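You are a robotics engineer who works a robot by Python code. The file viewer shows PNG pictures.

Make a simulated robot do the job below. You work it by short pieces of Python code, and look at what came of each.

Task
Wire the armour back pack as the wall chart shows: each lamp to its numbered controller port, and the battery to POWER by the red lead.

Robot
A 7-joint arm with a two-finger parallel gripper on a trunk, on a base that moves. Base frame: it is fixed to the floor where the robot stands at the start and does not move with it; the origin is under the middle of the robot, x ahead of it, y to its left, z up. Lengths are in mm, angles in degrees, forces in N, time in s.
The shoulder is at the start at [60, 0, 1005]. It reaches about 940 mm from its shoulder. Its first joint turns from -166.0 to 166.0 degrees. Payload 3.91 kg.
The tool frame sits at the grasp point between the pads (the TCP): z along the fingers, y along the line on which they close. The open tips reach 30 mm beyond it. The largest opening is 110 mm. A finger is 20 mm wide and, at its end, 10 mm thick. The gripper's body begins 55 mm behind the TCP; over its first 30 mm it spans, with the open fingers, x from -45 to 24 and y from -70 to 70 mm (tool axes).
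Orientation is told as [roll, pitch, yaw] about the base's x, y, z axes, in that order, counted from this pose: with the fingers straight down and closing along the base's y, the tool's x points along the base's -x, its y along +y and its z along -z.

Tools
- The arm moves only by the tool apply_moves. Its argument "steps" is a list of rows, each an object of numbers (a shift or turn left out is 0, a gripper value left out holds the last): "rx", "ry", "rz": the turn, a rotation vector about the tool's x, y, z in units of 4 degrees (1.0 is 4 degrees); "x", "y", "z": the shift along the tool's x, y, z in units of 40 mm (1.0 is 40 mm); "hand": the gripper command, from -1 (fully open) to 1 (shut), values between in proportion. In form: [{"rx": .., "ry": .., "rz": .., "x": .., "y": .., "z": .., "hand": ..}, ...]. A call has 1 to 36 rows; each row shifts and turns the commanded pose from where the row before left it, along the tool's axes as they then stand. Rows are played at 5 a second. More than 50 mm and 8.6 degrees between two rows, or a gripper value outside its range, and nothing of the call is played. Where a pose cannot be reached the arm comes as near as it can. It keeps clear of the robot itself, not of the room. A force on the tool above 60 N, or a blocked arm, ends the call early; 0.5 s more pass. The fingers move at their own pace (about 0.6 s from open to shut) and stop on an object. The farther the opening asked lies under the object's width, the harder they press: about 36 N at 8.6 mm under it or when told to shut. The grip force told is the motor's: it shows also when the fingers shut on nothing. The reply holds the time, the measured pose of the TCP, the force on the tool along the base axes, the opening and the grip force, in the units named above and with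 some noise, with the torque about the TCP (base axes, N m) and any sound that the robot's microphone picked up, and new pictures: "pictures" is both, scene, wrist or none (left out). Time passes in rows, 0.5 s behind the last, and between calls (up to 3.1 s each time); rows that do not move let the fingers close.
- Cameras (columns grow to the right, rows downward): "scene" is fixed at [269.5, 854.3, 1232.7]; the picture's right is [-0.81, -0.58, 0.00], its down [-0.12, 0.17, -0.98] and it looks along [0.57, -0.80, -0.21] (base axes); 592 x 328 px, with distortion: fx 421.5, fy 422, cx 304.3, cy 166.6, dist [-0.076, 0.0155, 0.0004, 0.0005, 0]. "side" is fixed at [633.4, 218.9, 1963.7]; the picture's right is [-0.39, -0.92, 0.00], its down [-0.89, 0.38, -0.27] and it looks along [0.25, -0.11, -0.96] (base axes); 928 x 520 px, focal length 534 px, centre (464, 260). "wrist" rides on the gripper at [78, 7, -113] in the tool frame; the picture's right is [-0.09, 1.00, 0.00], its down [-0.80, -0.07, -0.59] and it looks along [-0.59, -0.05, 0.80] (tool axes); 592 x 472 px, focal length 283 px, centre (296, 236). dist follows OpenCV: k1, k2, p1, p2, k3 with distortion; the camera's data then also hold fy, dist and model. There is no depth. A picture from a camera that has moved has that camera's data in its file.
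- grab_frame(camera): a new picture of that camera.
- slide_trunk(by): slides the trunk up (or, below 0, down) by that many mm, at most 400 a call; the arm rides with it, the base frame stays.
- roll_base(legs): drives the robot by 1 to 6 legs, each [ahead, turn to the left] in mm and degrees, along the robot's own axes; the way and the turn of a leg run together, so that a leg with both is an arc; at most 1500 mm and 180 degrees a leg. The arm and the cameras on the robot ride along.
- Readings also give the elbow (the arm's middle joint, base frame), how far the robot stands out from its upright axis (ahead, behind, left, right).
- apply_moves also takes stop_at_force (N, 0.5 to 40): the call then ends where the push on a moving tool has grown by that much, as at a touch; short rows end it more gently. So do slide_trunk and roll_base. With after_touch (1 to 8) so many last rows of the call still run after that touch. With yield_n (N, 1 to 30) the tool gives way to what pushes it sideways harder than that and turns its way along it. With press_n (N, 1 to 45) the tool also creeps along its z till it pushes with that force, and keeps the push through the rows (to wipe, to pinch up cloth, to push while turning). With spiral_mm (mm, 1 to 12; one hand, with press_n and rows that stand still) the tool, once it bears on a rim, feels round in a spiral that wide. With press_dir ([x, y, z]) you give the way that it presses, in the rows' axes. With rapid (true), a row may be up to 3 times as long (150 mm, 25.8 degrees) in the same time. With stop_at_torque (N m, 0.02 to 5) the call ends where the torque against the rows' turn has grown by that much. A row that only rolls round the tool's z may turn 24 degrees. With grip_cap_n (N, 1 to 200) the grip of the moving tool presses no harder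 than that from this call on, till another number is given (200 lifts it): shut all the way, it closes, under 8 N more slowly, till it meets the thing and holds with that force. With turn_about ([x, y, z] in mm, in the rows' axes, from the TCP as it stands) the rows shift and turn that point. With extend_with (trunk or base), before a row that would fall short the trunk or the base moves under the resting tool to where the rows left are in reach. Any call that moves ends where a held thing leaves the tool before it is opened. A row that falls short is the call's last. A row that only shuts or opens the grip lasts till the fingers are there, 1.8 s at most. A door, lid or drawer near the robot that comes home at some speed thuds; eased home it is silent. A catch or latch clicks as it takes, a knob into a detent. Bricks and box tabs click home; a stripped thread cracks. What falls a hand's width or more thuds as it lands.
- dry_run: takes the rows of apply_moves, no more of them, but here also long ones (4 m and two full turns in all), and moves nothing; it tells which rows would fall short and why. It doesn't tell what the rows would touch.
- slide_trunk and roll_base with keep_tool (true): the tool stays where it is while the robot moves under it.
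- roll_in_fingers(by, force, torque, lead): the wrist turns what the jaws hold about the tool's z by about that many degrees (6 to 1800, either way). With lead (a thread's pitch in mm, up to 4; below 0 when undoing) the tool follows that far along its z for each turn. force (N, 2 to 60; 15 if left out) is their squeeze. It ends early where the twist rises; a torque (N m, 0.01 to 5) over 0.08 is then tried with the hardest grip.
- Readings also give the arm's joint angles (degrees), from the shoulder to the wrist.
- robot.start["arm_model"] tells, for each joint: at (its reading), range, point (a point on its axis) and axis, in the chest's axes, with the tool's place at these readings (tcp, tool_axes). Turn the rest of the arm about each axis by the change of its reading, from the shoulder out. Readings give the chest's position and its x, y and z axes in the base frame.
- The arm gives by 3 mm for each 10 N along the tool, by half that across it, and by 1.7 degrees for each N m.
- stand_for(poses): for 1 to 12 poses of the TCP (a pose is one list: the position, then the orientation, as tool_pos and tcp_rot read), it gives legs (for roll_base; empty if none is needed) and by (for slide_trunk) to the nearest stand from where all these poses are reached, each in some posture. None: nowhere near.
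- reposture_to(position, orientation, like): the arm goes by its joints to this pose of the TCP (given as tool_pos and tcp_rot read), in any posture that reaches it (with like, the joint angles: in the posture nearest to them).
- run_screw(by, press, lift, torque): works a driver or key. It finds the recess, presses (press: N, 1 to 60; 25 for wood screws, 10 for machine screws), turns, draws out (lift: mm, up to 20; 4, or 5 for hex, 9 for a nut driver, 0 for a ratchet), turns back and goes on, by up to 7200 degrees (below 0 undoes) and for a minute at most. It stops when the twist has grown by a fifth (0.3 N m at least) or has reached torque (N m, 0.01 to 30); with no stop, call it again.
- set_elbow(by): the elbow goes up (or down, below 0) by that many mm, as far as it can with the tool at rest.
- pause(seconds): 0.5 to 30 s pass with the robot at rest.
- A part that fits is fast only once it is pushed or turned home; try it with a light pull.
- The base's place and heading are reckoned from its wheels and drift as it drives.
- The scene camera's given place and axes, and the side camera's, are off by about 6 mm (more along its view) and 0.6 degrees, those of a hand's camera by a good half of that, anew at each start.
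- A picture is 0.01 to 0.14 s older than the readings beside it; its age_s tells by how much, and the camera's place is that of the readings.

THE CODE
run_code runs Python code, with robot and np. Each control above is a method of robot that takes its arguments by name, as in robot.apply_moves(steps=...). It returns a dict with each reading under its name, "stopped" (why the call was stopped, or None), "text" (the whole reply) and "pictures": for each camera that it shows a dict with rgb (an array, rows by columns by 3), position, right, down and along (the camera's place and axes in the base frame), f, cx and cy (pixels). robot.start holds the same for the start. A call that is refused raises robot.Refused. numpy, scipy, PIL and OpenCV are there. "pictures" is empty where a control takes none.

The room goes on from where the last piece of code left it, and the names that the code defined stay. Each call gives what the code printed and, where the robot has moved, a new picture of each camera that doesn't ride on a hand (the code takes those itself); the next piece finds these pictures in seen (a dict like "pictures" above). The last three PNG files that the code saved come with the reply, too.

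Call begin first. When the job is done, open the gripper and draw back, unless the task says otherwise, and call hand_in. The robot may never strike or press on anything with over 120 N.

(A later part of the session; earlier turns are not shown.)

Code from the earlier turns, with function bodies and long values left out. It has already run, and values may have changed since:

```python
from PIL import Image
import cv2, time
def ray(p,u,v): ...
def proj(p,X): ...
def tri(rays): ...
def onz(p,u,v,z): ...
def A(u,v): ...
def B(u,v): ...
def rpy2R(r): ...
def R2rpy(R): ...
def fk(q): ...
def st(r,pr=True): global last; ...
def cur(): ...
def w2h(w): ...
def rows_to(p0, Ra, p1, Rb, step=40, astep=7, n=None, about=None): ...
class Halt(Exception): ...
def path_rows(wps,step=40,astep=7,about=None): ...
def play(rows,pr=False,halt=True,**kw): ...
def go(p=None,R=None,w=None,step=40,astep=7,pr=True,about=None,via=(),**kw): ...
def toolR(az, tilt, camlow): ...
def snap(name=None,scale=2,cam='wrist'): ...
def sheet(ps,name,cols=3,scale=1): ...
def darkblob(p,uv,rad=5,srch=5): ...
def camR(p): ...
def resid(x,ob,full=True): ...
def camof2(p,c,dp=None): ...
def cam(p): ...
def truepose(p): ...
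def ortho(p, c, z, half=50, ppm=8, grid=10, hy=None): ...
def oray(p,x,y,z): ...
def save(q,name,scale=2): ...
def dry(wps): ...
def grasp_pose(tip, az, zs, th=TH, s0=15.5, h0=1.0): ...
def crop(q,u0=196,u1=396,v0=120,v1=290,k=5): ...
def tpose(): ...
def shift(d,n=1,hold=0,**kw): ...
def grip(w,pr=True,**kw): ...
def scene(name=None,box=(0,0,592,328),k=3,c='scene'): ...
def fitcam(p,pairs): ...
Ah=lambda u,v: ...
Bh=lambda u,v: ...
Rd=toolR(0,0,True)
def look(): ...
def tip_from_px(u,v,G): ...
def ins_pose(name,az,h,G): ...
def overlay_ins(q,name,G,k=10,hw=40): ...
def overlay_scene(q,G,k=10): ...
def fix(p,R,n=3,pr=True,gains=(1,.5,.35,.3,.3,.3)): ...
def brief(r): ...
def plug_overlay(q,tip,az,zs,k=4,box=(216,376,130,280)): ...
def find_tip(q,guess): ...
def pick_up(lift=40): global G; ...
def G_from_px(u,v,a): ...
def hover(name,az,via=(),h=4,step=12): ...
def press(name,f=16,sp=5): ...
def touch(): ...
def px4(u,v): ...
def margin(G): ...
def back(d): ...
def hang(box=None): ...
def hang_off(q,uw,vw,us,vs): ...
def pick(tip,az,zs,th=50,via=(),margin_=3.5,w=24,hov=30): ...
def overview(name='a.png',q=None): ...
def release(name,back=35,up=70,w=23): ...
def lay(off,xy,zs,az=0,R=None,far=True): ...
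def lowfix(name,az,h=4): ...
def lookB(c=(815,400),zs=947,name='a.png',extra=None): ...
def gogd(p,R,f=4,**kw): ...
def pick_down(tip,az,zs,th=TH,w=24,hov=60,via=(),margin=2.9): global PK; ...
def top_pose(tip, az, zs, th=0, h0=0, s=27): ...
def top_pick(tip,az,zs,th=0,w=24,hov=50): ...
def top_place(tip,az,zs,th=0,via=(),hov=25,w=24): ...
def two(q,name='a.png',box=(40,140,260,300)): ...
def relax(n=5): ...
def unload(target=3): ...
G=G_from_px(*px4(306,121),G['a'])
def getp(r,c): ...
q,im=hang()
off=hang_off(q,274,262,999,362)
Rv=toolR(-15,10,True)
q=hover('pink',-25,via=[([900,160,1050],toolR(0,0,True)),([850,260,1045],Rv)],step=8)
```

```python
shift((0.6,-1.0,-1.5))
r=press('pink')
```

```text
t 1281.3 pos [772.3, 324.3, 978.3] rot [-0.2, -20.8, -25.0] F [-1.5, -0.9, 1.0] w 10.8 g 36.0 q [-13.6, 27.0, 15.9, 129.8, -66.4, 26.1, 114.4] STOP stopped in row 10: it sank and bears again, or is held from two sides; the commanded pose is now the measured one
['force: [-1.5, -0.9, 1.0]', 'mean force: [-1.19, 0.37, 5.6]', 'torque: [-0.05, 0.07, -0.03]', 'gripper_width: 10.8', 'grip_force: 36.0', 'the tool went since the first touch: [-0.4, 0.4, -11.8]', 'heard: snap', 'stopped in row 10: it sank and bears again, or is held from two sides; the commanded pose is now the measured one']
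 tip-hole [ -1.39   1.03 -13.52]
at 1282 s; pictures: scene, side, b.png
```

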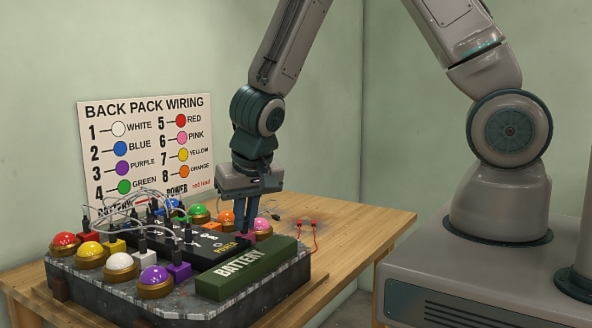

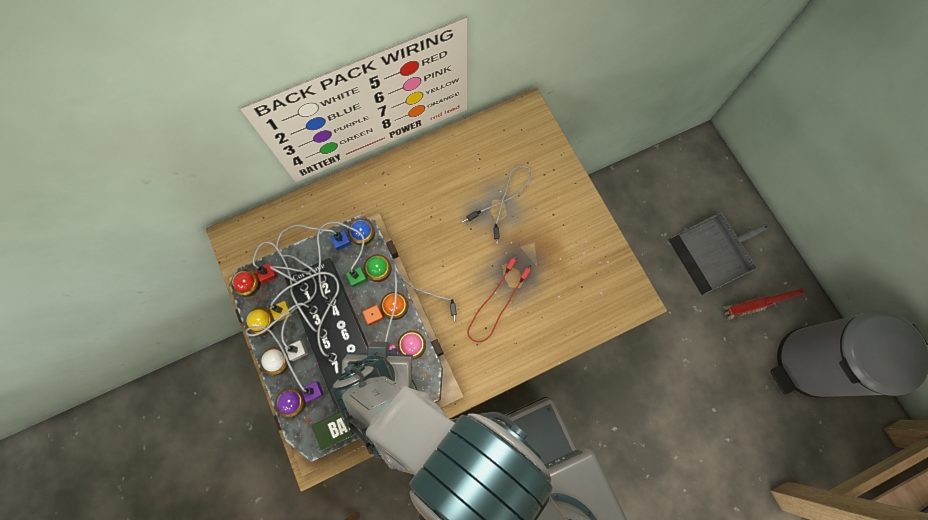

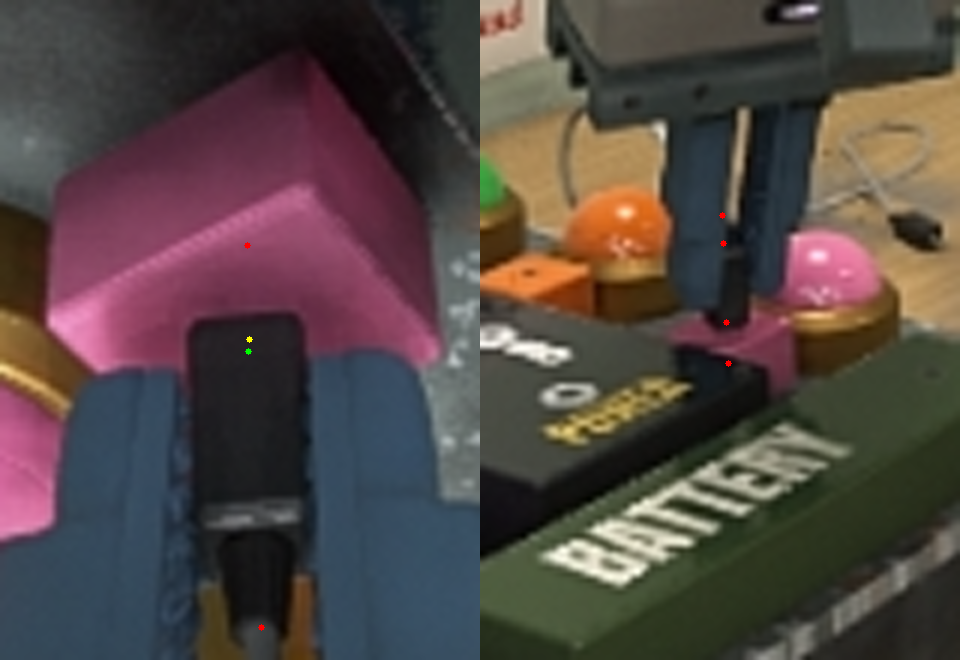

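```python
q=release('pink',up=80,w=21)
go([850,190,1110],Rd,step=20,pr=False)
qa,qb=lookB((830,172),840) if False else (snap(),None)
go([865,172,1020],Rd,step=15,pr=False,stop_at_force=4);qb=snap()
sheet([ortho(qa,(830,172),846,40,7.5),ortho(qb,(830,172),846,40,7.5),cv2.resize(qa['rgb'][0:290,151:441],(600,600),interpolation=cv2.INTER_CUBIC)],'a.png',3)
```

```text
pull [-2.2, -1.5, 0.8] [-2.6, -1.8, -3.2] [ -1.4   1.  -13.5] []
  off by 3.2 mm 0.1 deg
at 1299 s; pictures: scene, side, a.png
```

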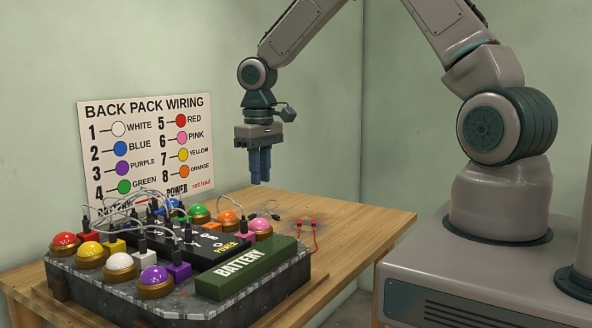

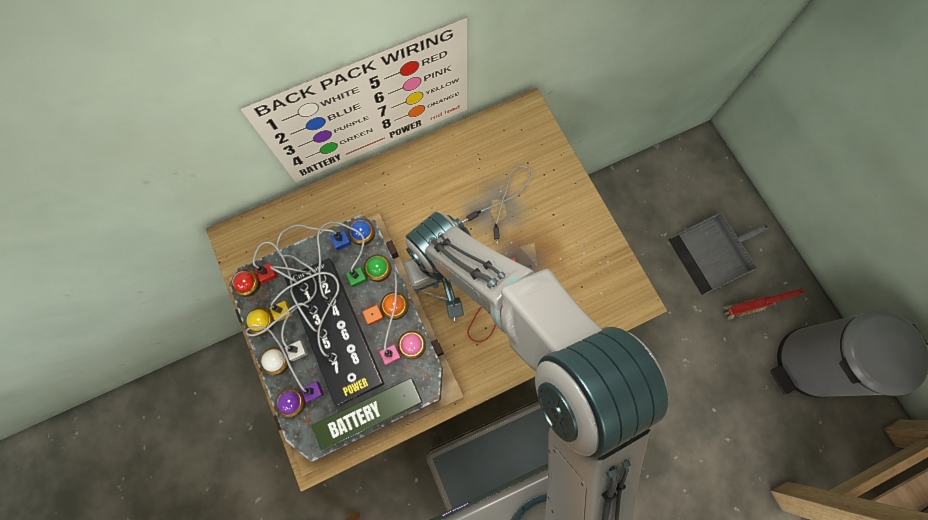

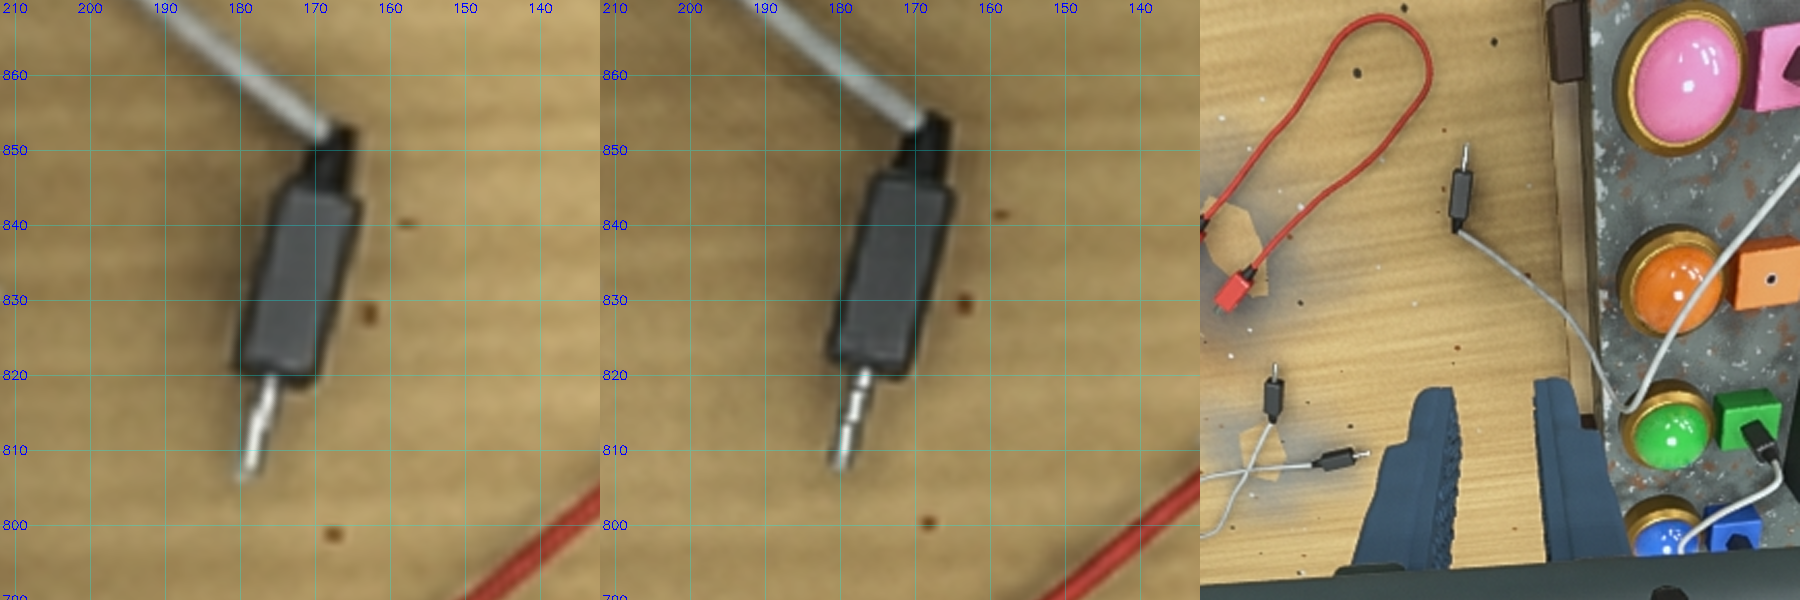

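```python
try:
    im=pick((807.2,180.0),165,840,th=54,via=[([860,150,980],toolR(170,25,False))],margin_=4.5)
    Image.fromarray(np.hstack([im,cv2.resize(scene(None,(200,140,320,250),5)[0],(640,600))])).save('a.png')
except Halt as e: print(e)
```

```text
fix err [-0.27  0.81 -0.03] 0.46 q [17.5, 74.9, 23.2, 64.4, -9.5, 96.8, 20.2]
t 1308.7 pos [853.1, 165.7, 865.6] rot [-0.5, 54.2, -15.3] F [0.8, 0.0, 1.5] w 23.4 g 0.1 q [17.2, 76.3, 22.9, 63.3, -9.6, 96.5, 19.8] STOP stopped in row 10: the force on the tool changed by as much as was asked; the commanded pose now lies on the row's line, as far along as the tool got
 touch True corner h 0.71 d [-1.92 -1.92  0.66]
at 1309 s; pictures: scene, side, a.png
```

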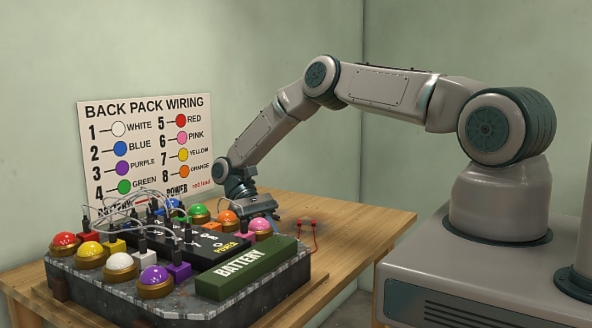

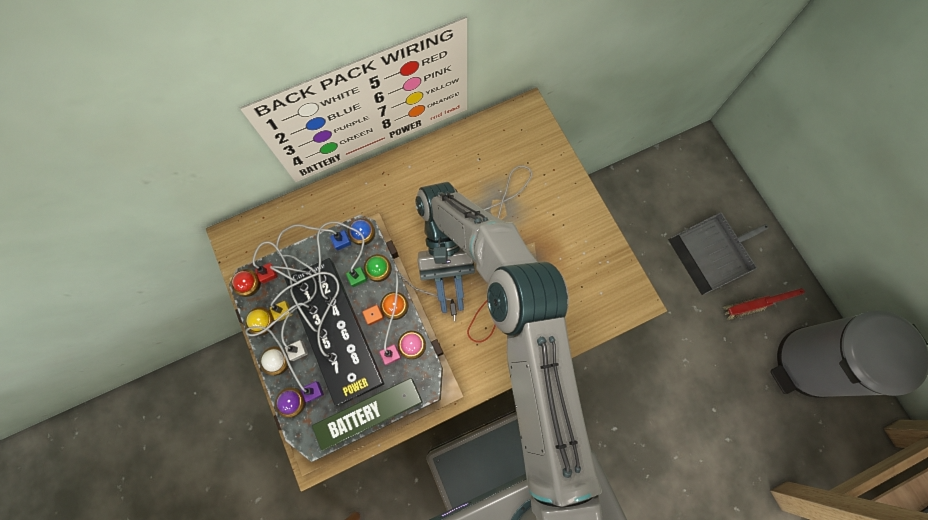

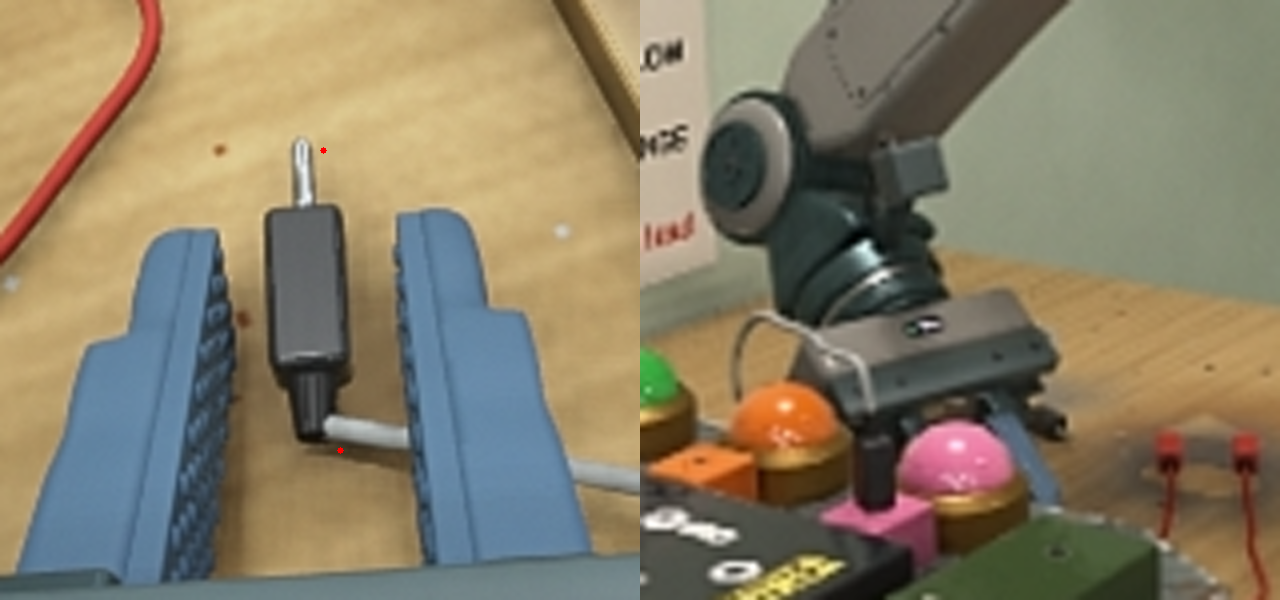

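```python
ims=pick_up(40);sheet(ims,'a.png',2)
```

```text
t 1309.9 pos [852.9, 167.6, 866.4] rot [-0.6, 54.2, -15.3] F [-0.8, 1.1, 1.3] w 10.9 g 35.8 q [17.2, 76.3, 22.9, 63.4, -9.6, 96.4, 19.8]  
{'tip': array([10.2 ,  1.1 , 49.05]), 'a': array([0.59, 0.  , 0.81])} [292.7  167.47] w 10.9
at 1312 s; pictures: scene, side, a.png
```

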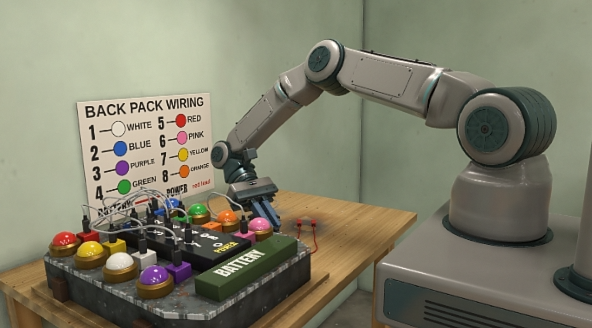

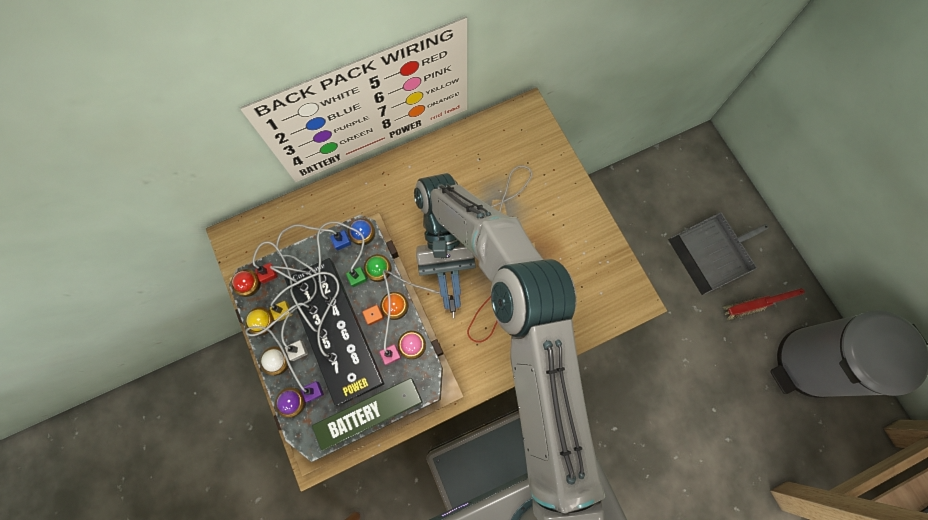

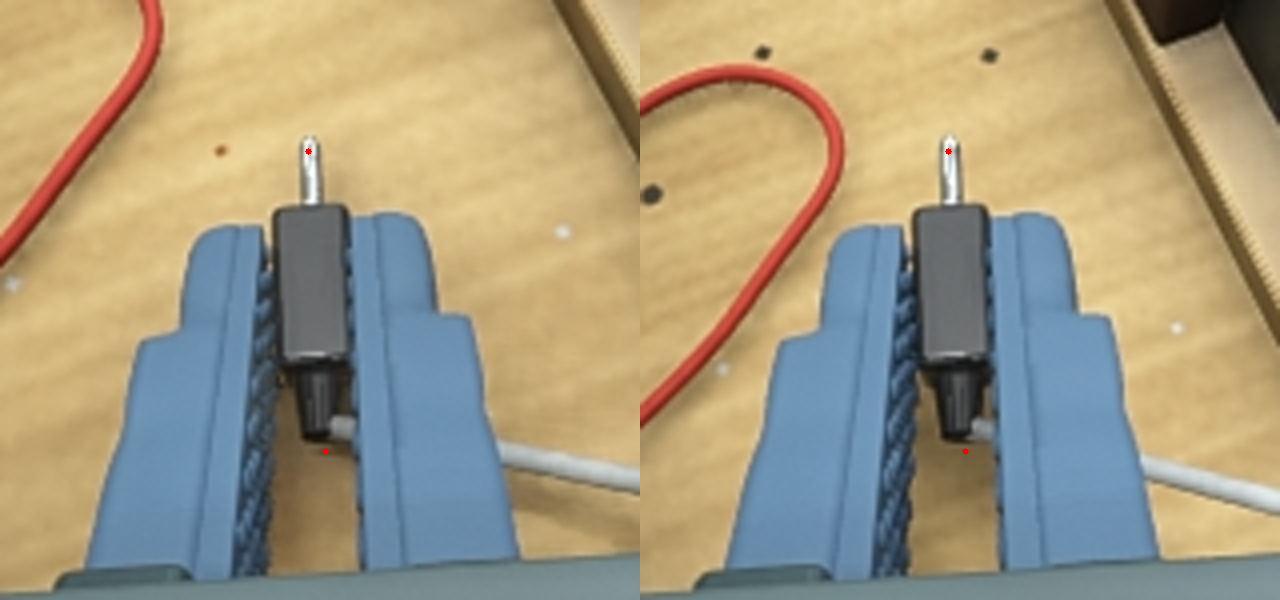

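```python
G=G_from_px(*px4(309,138),G['a']);print(G,margin(G))
go([865,175,1020],toolR(170,30,False),step=10,astep=4,pr=False)
go([870,230,1090],toolR(180,0,False),step=10,astep=4,pr=False)
pi_,Ri=ins_pose('p6',10,70,G)
go(pi_,Ri,step=8,astep=3,pr=False)
qa=overview('a.png')
```

```text
{'tip': array([11.96,  1.29, 50.28]), 'a': array([0.59, 0.  , 0.81])} 5.319018923811537
at 1322 s; pictures: scene, side, a.png
```

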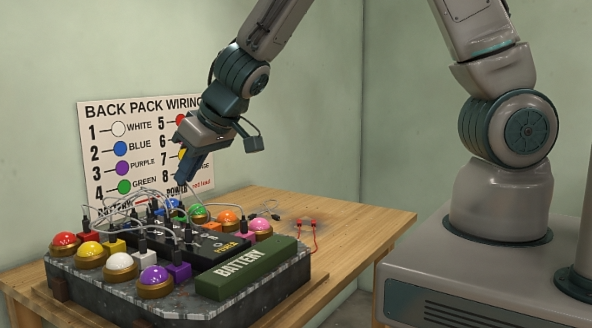

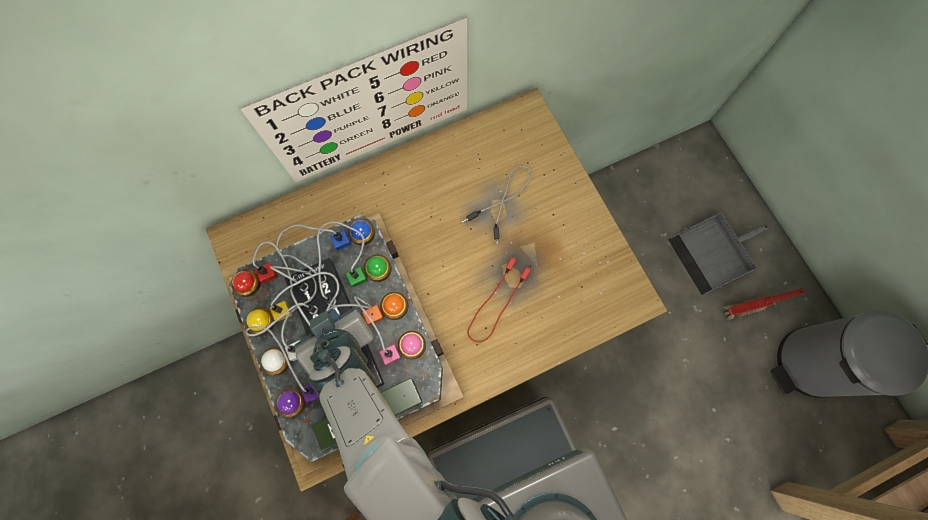

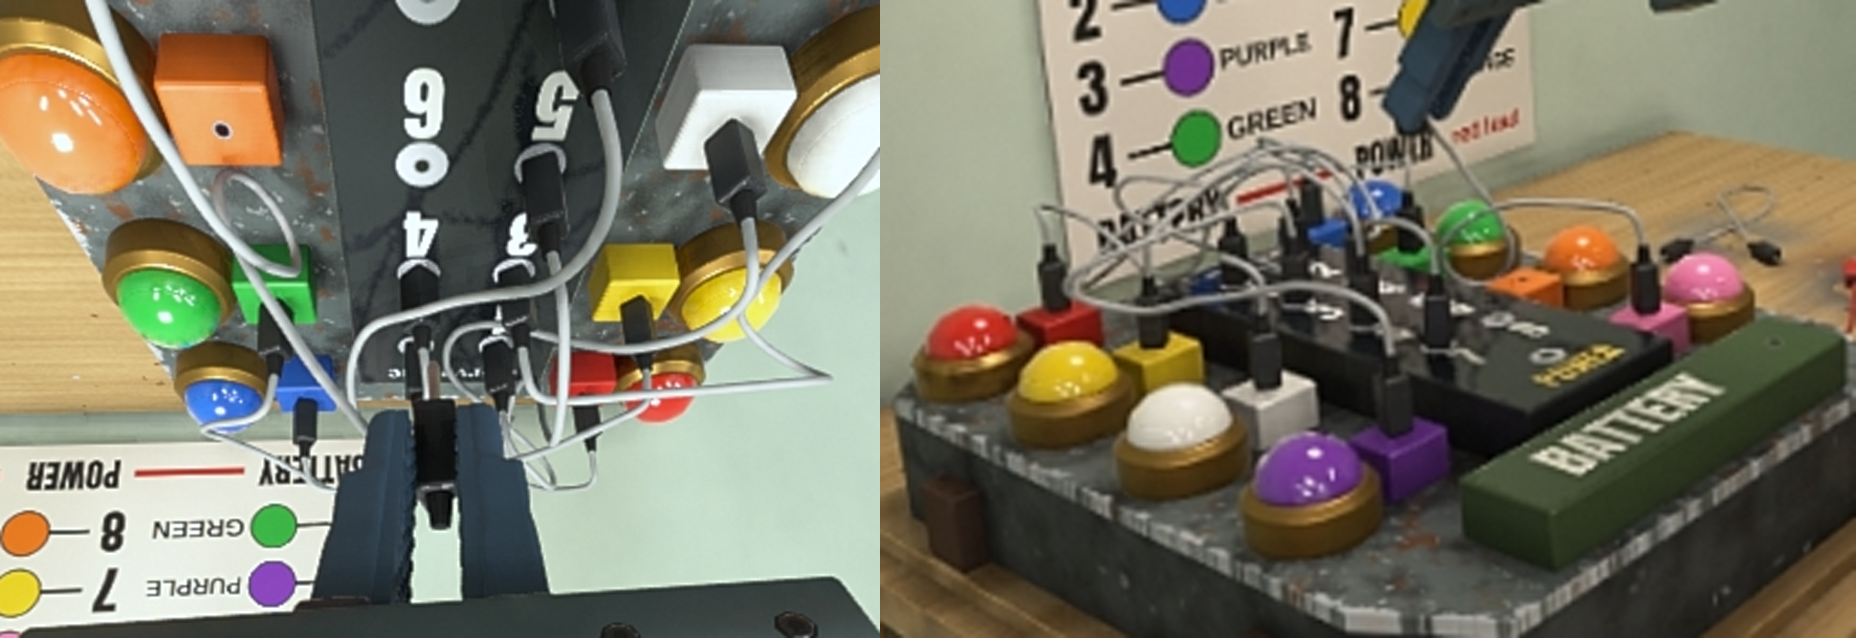

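```python
pi_,Ri=ins_pose('p6',10,4,G)
r=gogd(pi_,Ri,step=5);q=fix(pi_,Ri,n=3)
sheet([overlay_ins(q,'p6',G,6),overlay_scene(q,G,6)],'a.png',2)
qa=overview('b.png')
```

```text
fix err [ 1.14  0.64 -0.02] 0.26 q [-23.1, 28.7, 4.1, 125.5, -125.8, 14.8, 140.6]
 tip-hole [1.12 0.61 3.97]
at 1329 s; pictures: scene, side, a.png, b.png
```

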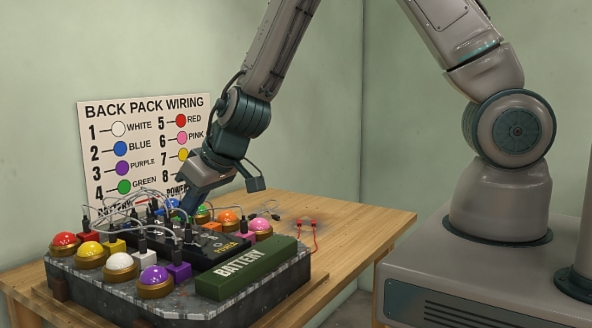

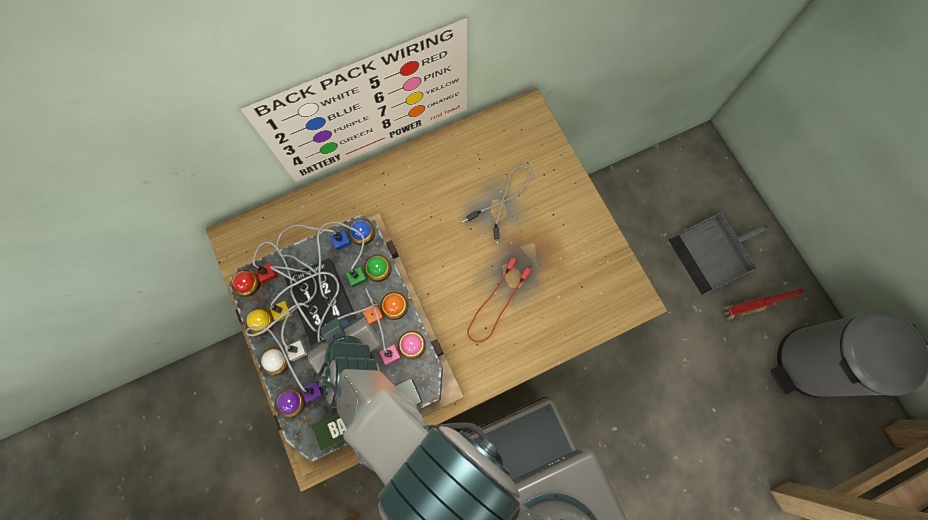

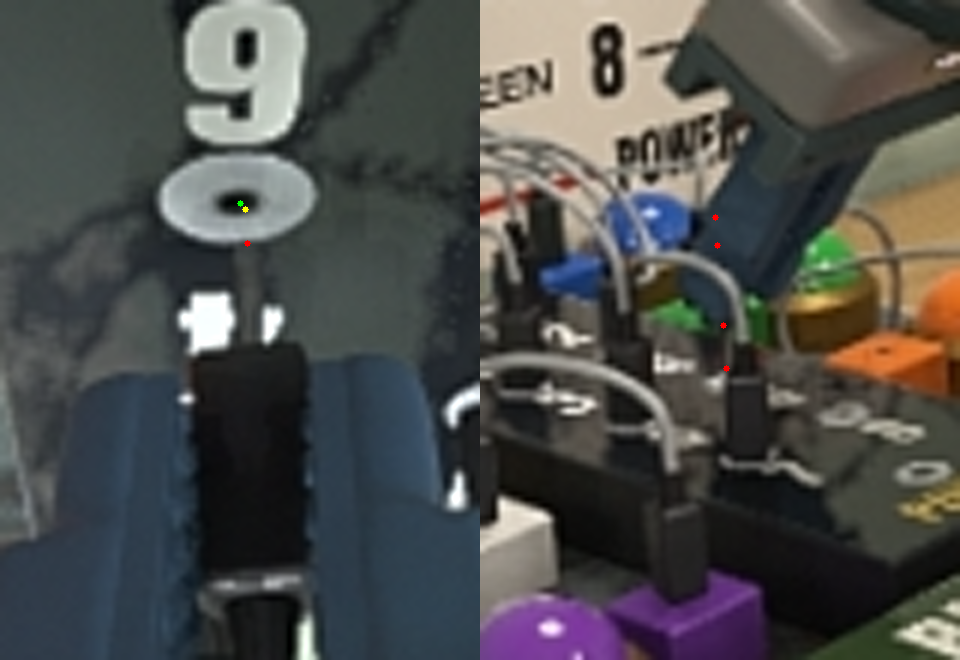

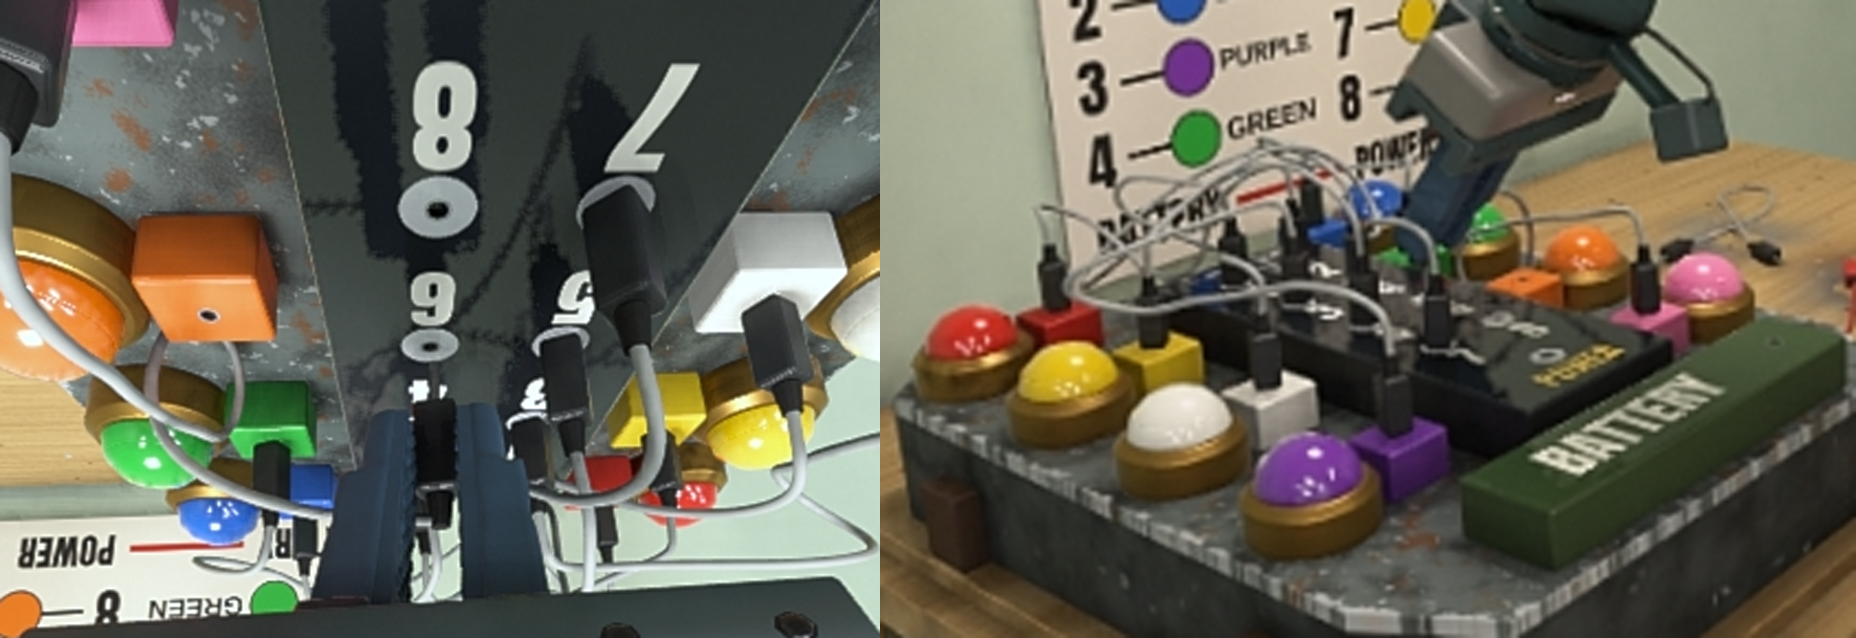

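```python
shift((-1.0,-0.9,-1.0))
r=press('p6')
```

```text
t 1333.2 pos [847.9, 380.9, 980.0] rot [0.4, -38.5, 9.8] F [-1.6, -0.9, 4.3] w 10.8 g 36.3 q [-16.2, 32.3, 12.4, 127.3, -135.6, 23.3, 148.2] STOP stopped in row 10: it sank and bears again, or is held from two sides; the commanded pose is now the measured one
['force: [-1.6, -0.9, 4.3]', 'mean force: [0.37, 0.59, 5.6]', 'torque: [-0.06, 0.05, -0.03]', 'gripper_width: 10.8', 'grip_force: 36.3', 'the tool went since the first touch: [-1.6, -0.2, -9.8]', 'heard: snap', 'stopped in row 10: it sank and bears again, or is held from two sides; the commanded pose is now the measured one']
 tip-hole [  0.82   0.29 -14.35]
at 1334 s; pictures: scene, side, b.png
```

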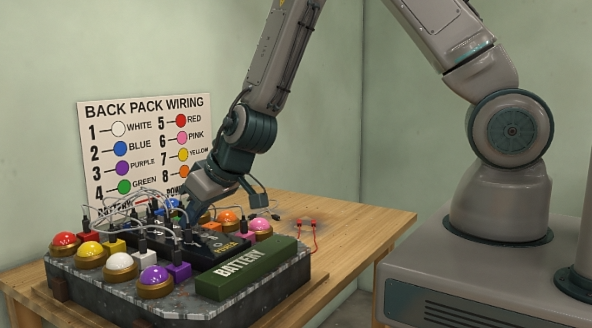

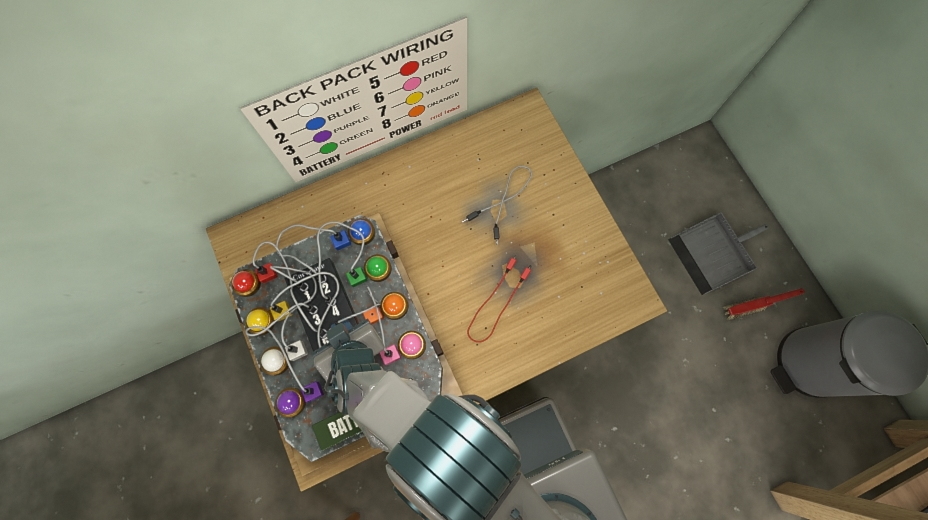

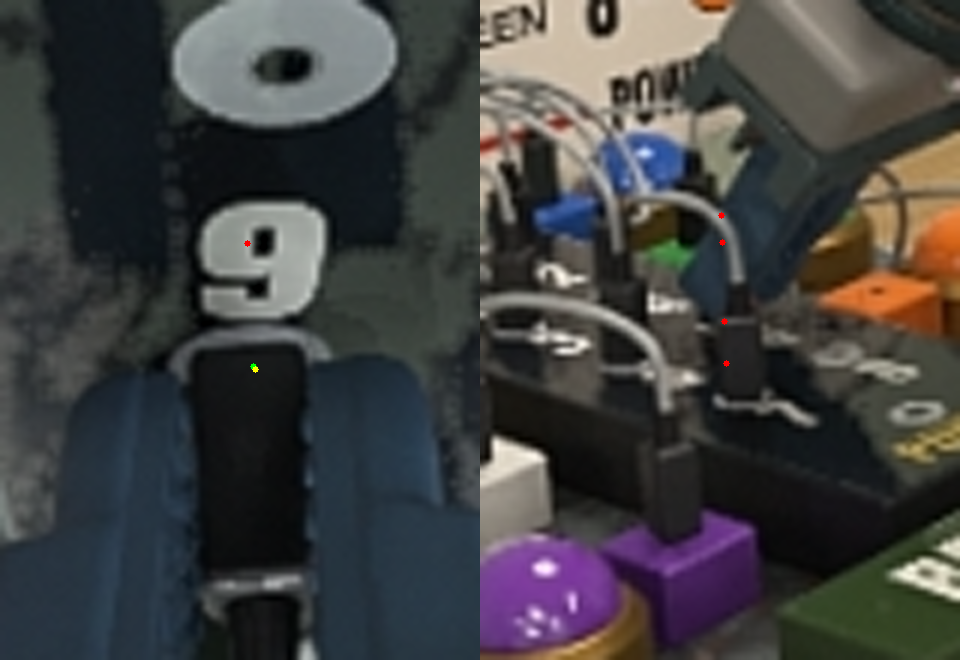

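```python
q=release('p6',up=80,w=22)
go([890,350,1130],Rd,step=20,pr=False);qa=snap()
Image.fromarray(np.hstack([cv2.resize(qa['rgb'][0:290,96:496],None,fx=2.2,fy=2.2,interpolation=cv2.INTER_CUBIC),ortho(qa,(850,350),945,106.4,3,20)[:638,:638]])).save('a.png')
go([990,120,1130],Rd,step=25,pr=False);go([1010,50,1010],Rd,step=20,pr=False);qb=snap()
Image.fromarray(ortho(qb,(985,20),846,80,6,10)).save('b.png')
```

```text
pull [-1.1, -1.2, 3.1] [-2.6, 1.4, -6.1] [ -0.4   1.2 -14.9] []
  off by 3.8 mm 0.2 deg
at 1351 s; pictures: scene, side, a.png, b.png
```

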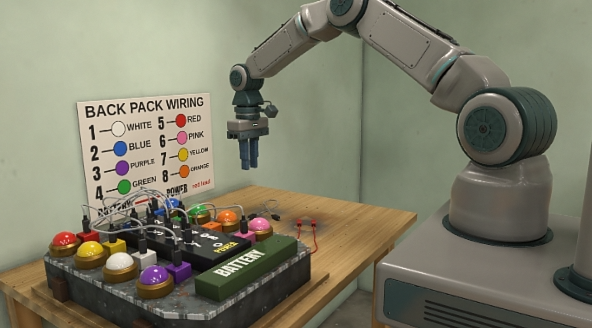

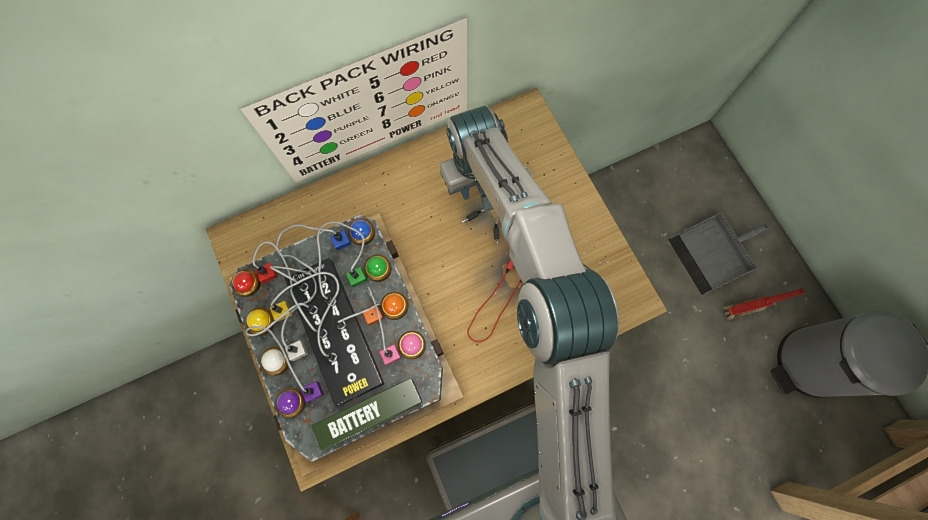

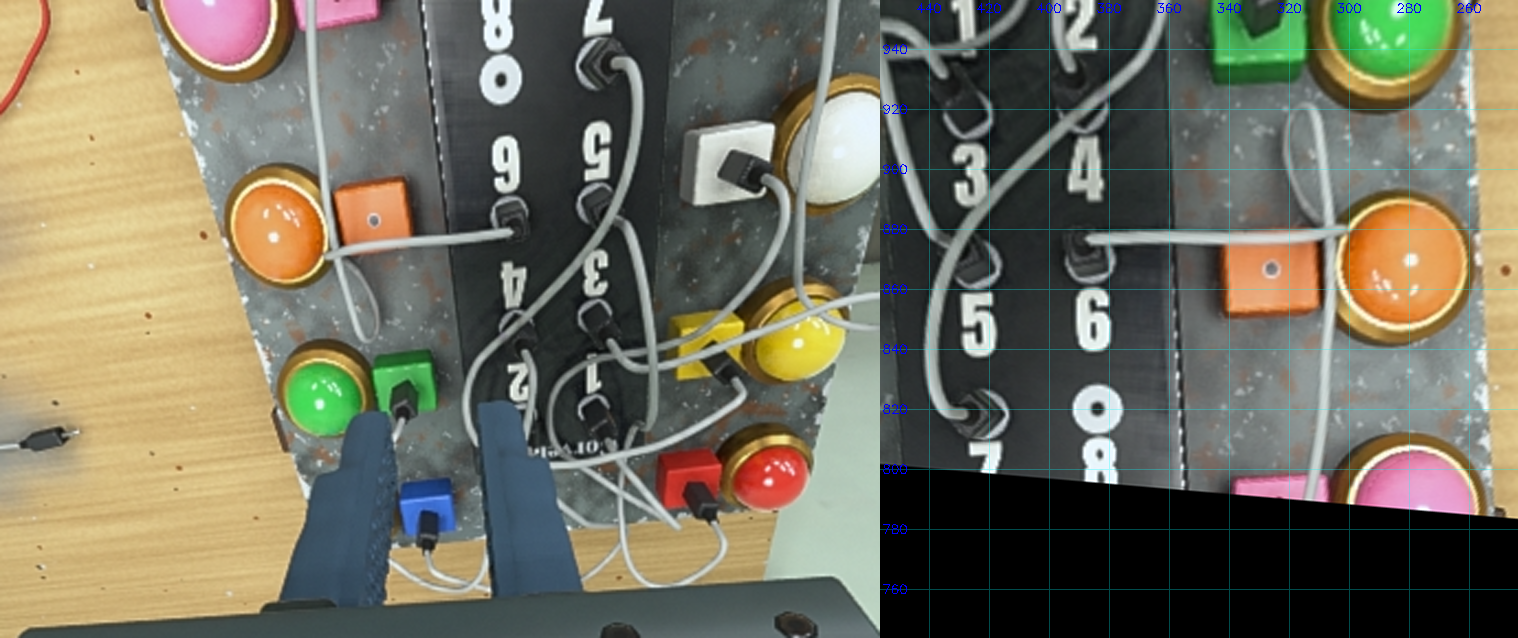

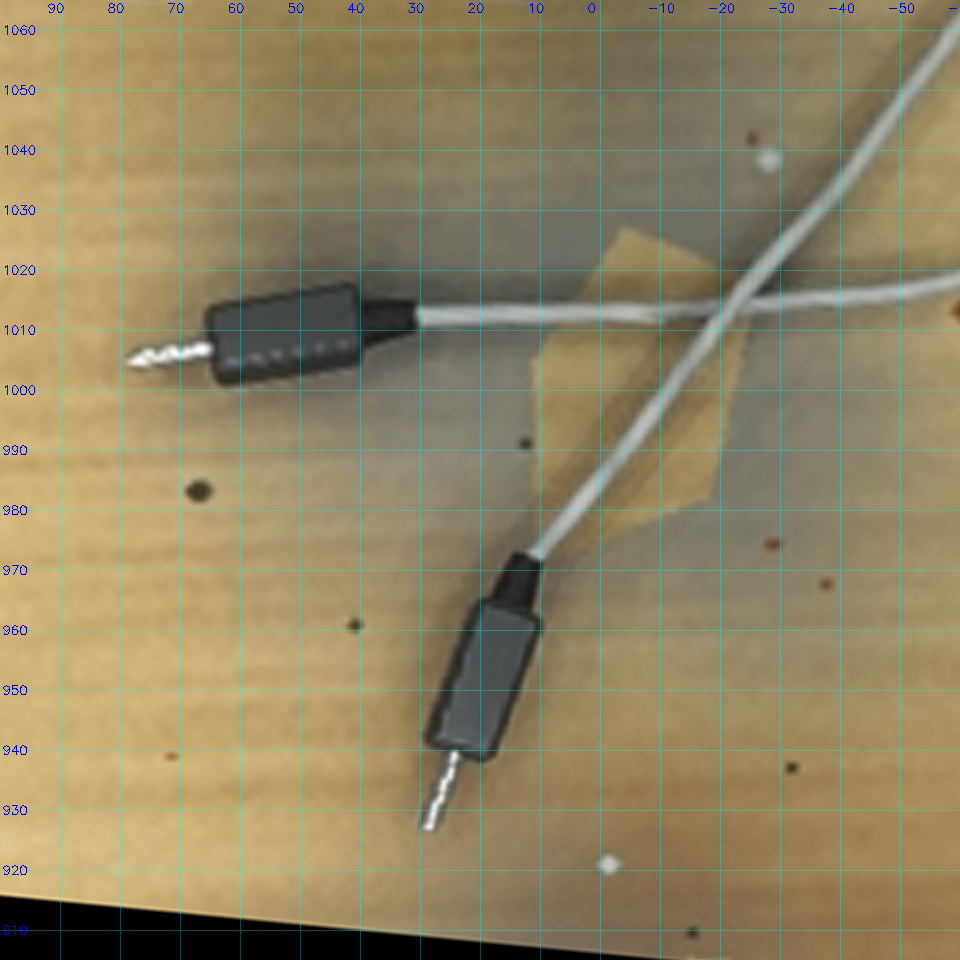

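```python
im=top_pick((926.7,28.8),158.5,840,th=0,w=30,hov=50)
go(cur()[0]+[0,0,40],None,step=8,pr=False);q=snap()
sheet([im,crop(q,216,376,110,260,4)],'a.png',2)
```

```text
fix err [0.16 0.8  0.75] 0.35 q [22.3, 56.5, 9.8, 82.7, -12.6, 41.6, 15.4]
t 1358.3 pos [951.3, 18.1, 870.3] rot [0.0, -0.3, -21.8] F [0.0, 0.8, 0.4] w 29.9 g 0.0 q [22.0, 58.3, 9.5, 82.1, -12.7, 40.4, 15.5] STOP stopped in row 11: the force on the tool changed by as much as was asked; the commanded pose now lies on the row's line, as far along as the tool got
 d [-0.5  1.6  1.1]
t 1359.3 pos [951.7, 18.0, 870.3] rot [0.1, 0.0, -21.8] F [1.0, 0.1, -0.2] w 10.7 g 36.1 q [22.3, 58.5, 9.8, 81.7, -12.4, 41.0, 15.2]
at 1361 s; pictures: scene, side, a.png
```

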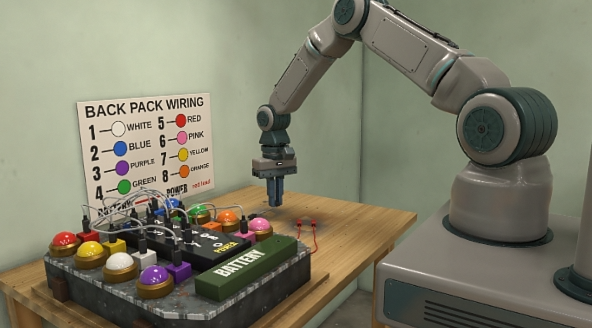

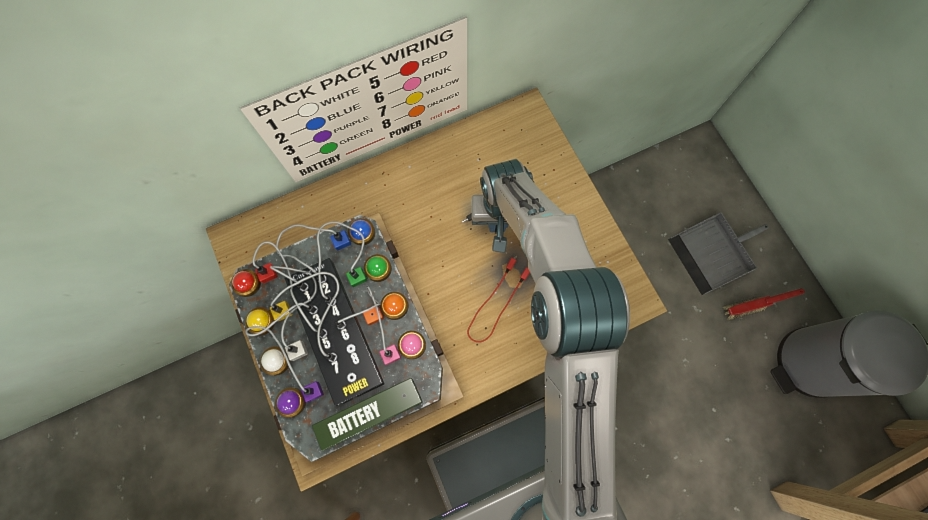

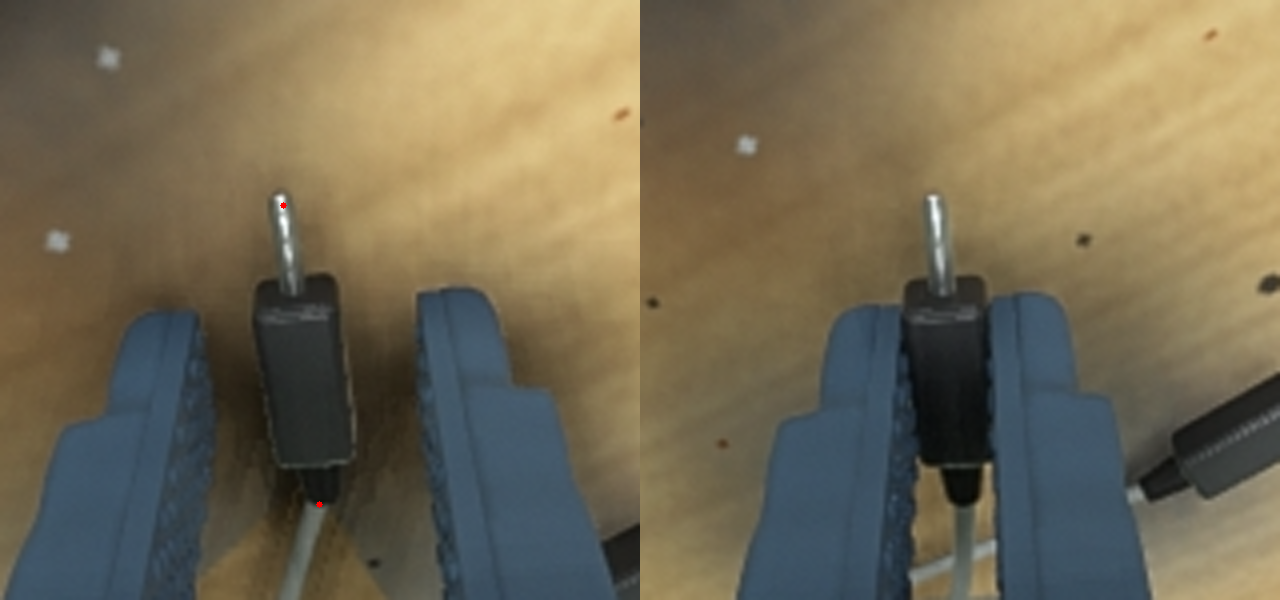

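```python
gogd([970,0,1050],toolR(170,0,False),step=10)
go([960,0,1260],toolR(0,15,True),step=12,pr=False);robot.pause(seconds=1)
ims=[scene(None,(200,40,420,260),3)[0]]
go([930,-110,1255],toolR(0,15,True),step=8,pr=False);robot.pause(seconds=2.5)
ims.append(scene(None,(200,40,420,260),3)[0]);sheet(ims,'a.png',2)
```

```text
off by 3.2 mm 0.3 deg
at 1379 s; pictures: scene, side, a.png
```

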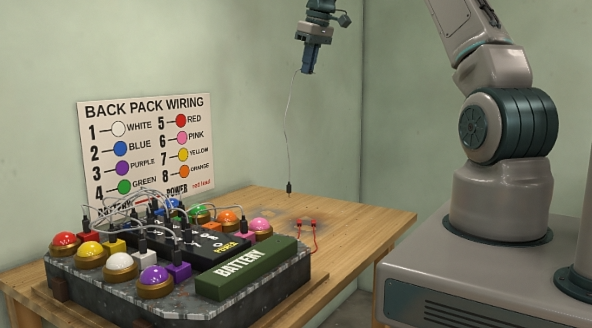

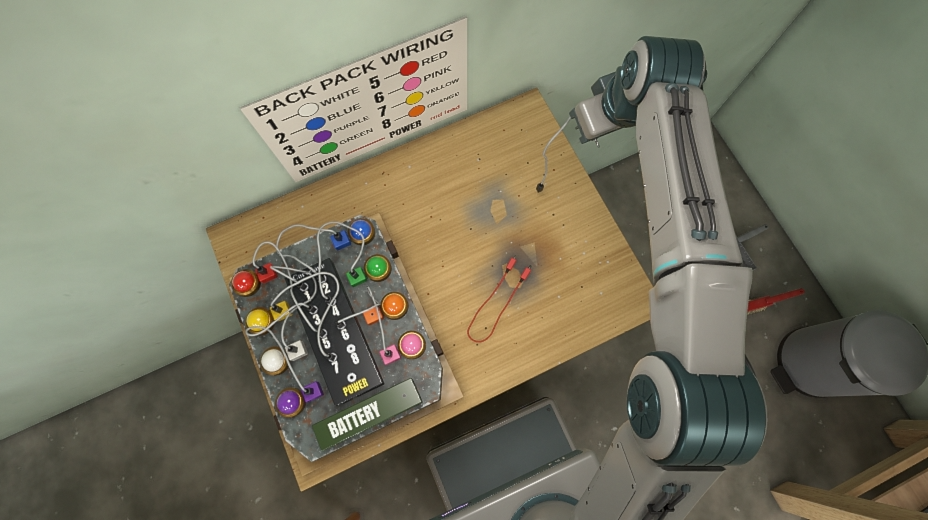

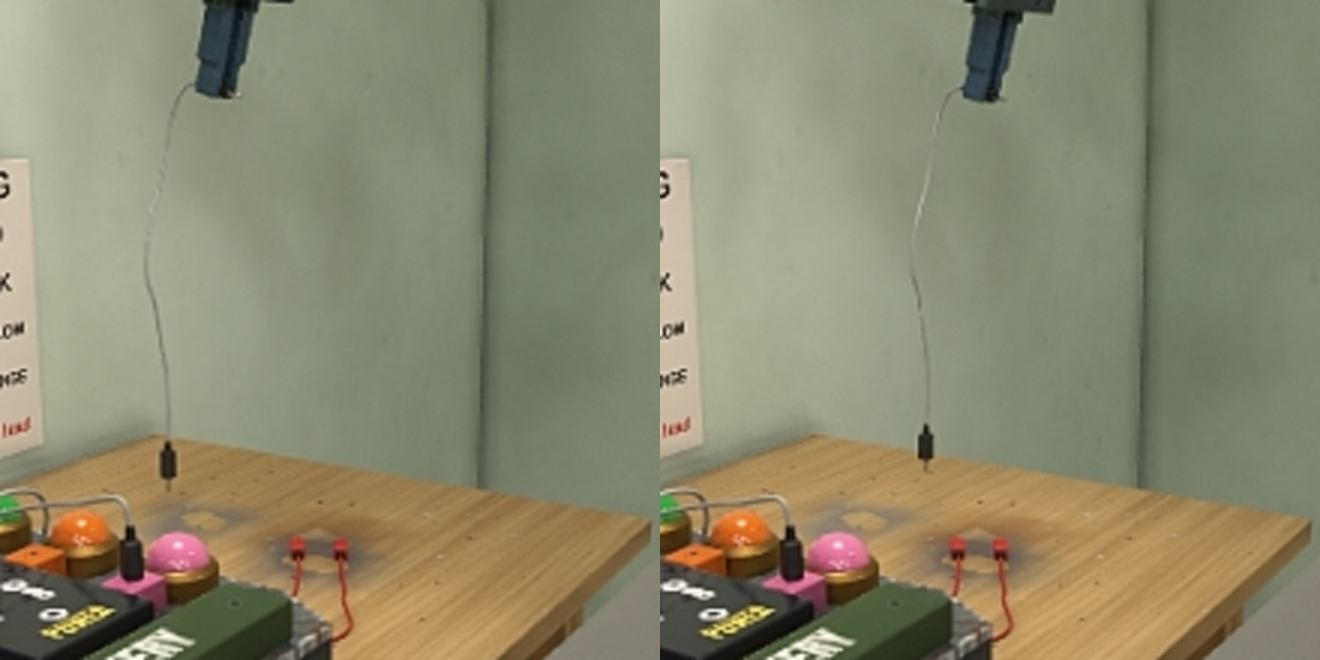

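```python
go([935,-125,1200],toolR(0,15,True),step=6,pr=False)
go([865,-120,1165],toolR(0,10,True),step=8,pr=False)
go([770,-110,1080],toolR(0,3,True),step=10,pr=False)
go([720,-95,960],Rd,step=10,pr=False)
qt=top_place((682,-80),172,840,w=60,hov=30)
Image.fromarray(np.hstack([ortho(qt,(710,-85),846,50,7),cv2.resize(scene(None,(500,170,680,350),4,'side')[0],(700,700)),scene(None,(300,150,400,250),7)[0][:, :560]])).save('a.png')
```

```text
t 1395.4 pos [706.9, -84.5, 870.2] rot [-0.1, -0.2, -8.1] F [0.3, -0.3, 0.0] w 10.7 g 35.5 q [43.4, 43.1, 5.3, 121.0, -12.9, 16.2, -18.0] STOP stopped in row 6: the force on the tool changed by as much as was asked; the commanded pose now lies on the row's line, as far along as the tool got
t 1396.1 pos [706.8, -84.7, 870.2] rot [0.0, -0.1, -8.1] F [0.1, -0.6, 0.1] w 59.5 g 0.1 q [43.5, 43.1, 5.3, 121.0, -12.9, 16.3, -18.0]
at 1398 s; pictures: scene, side, a.png
```

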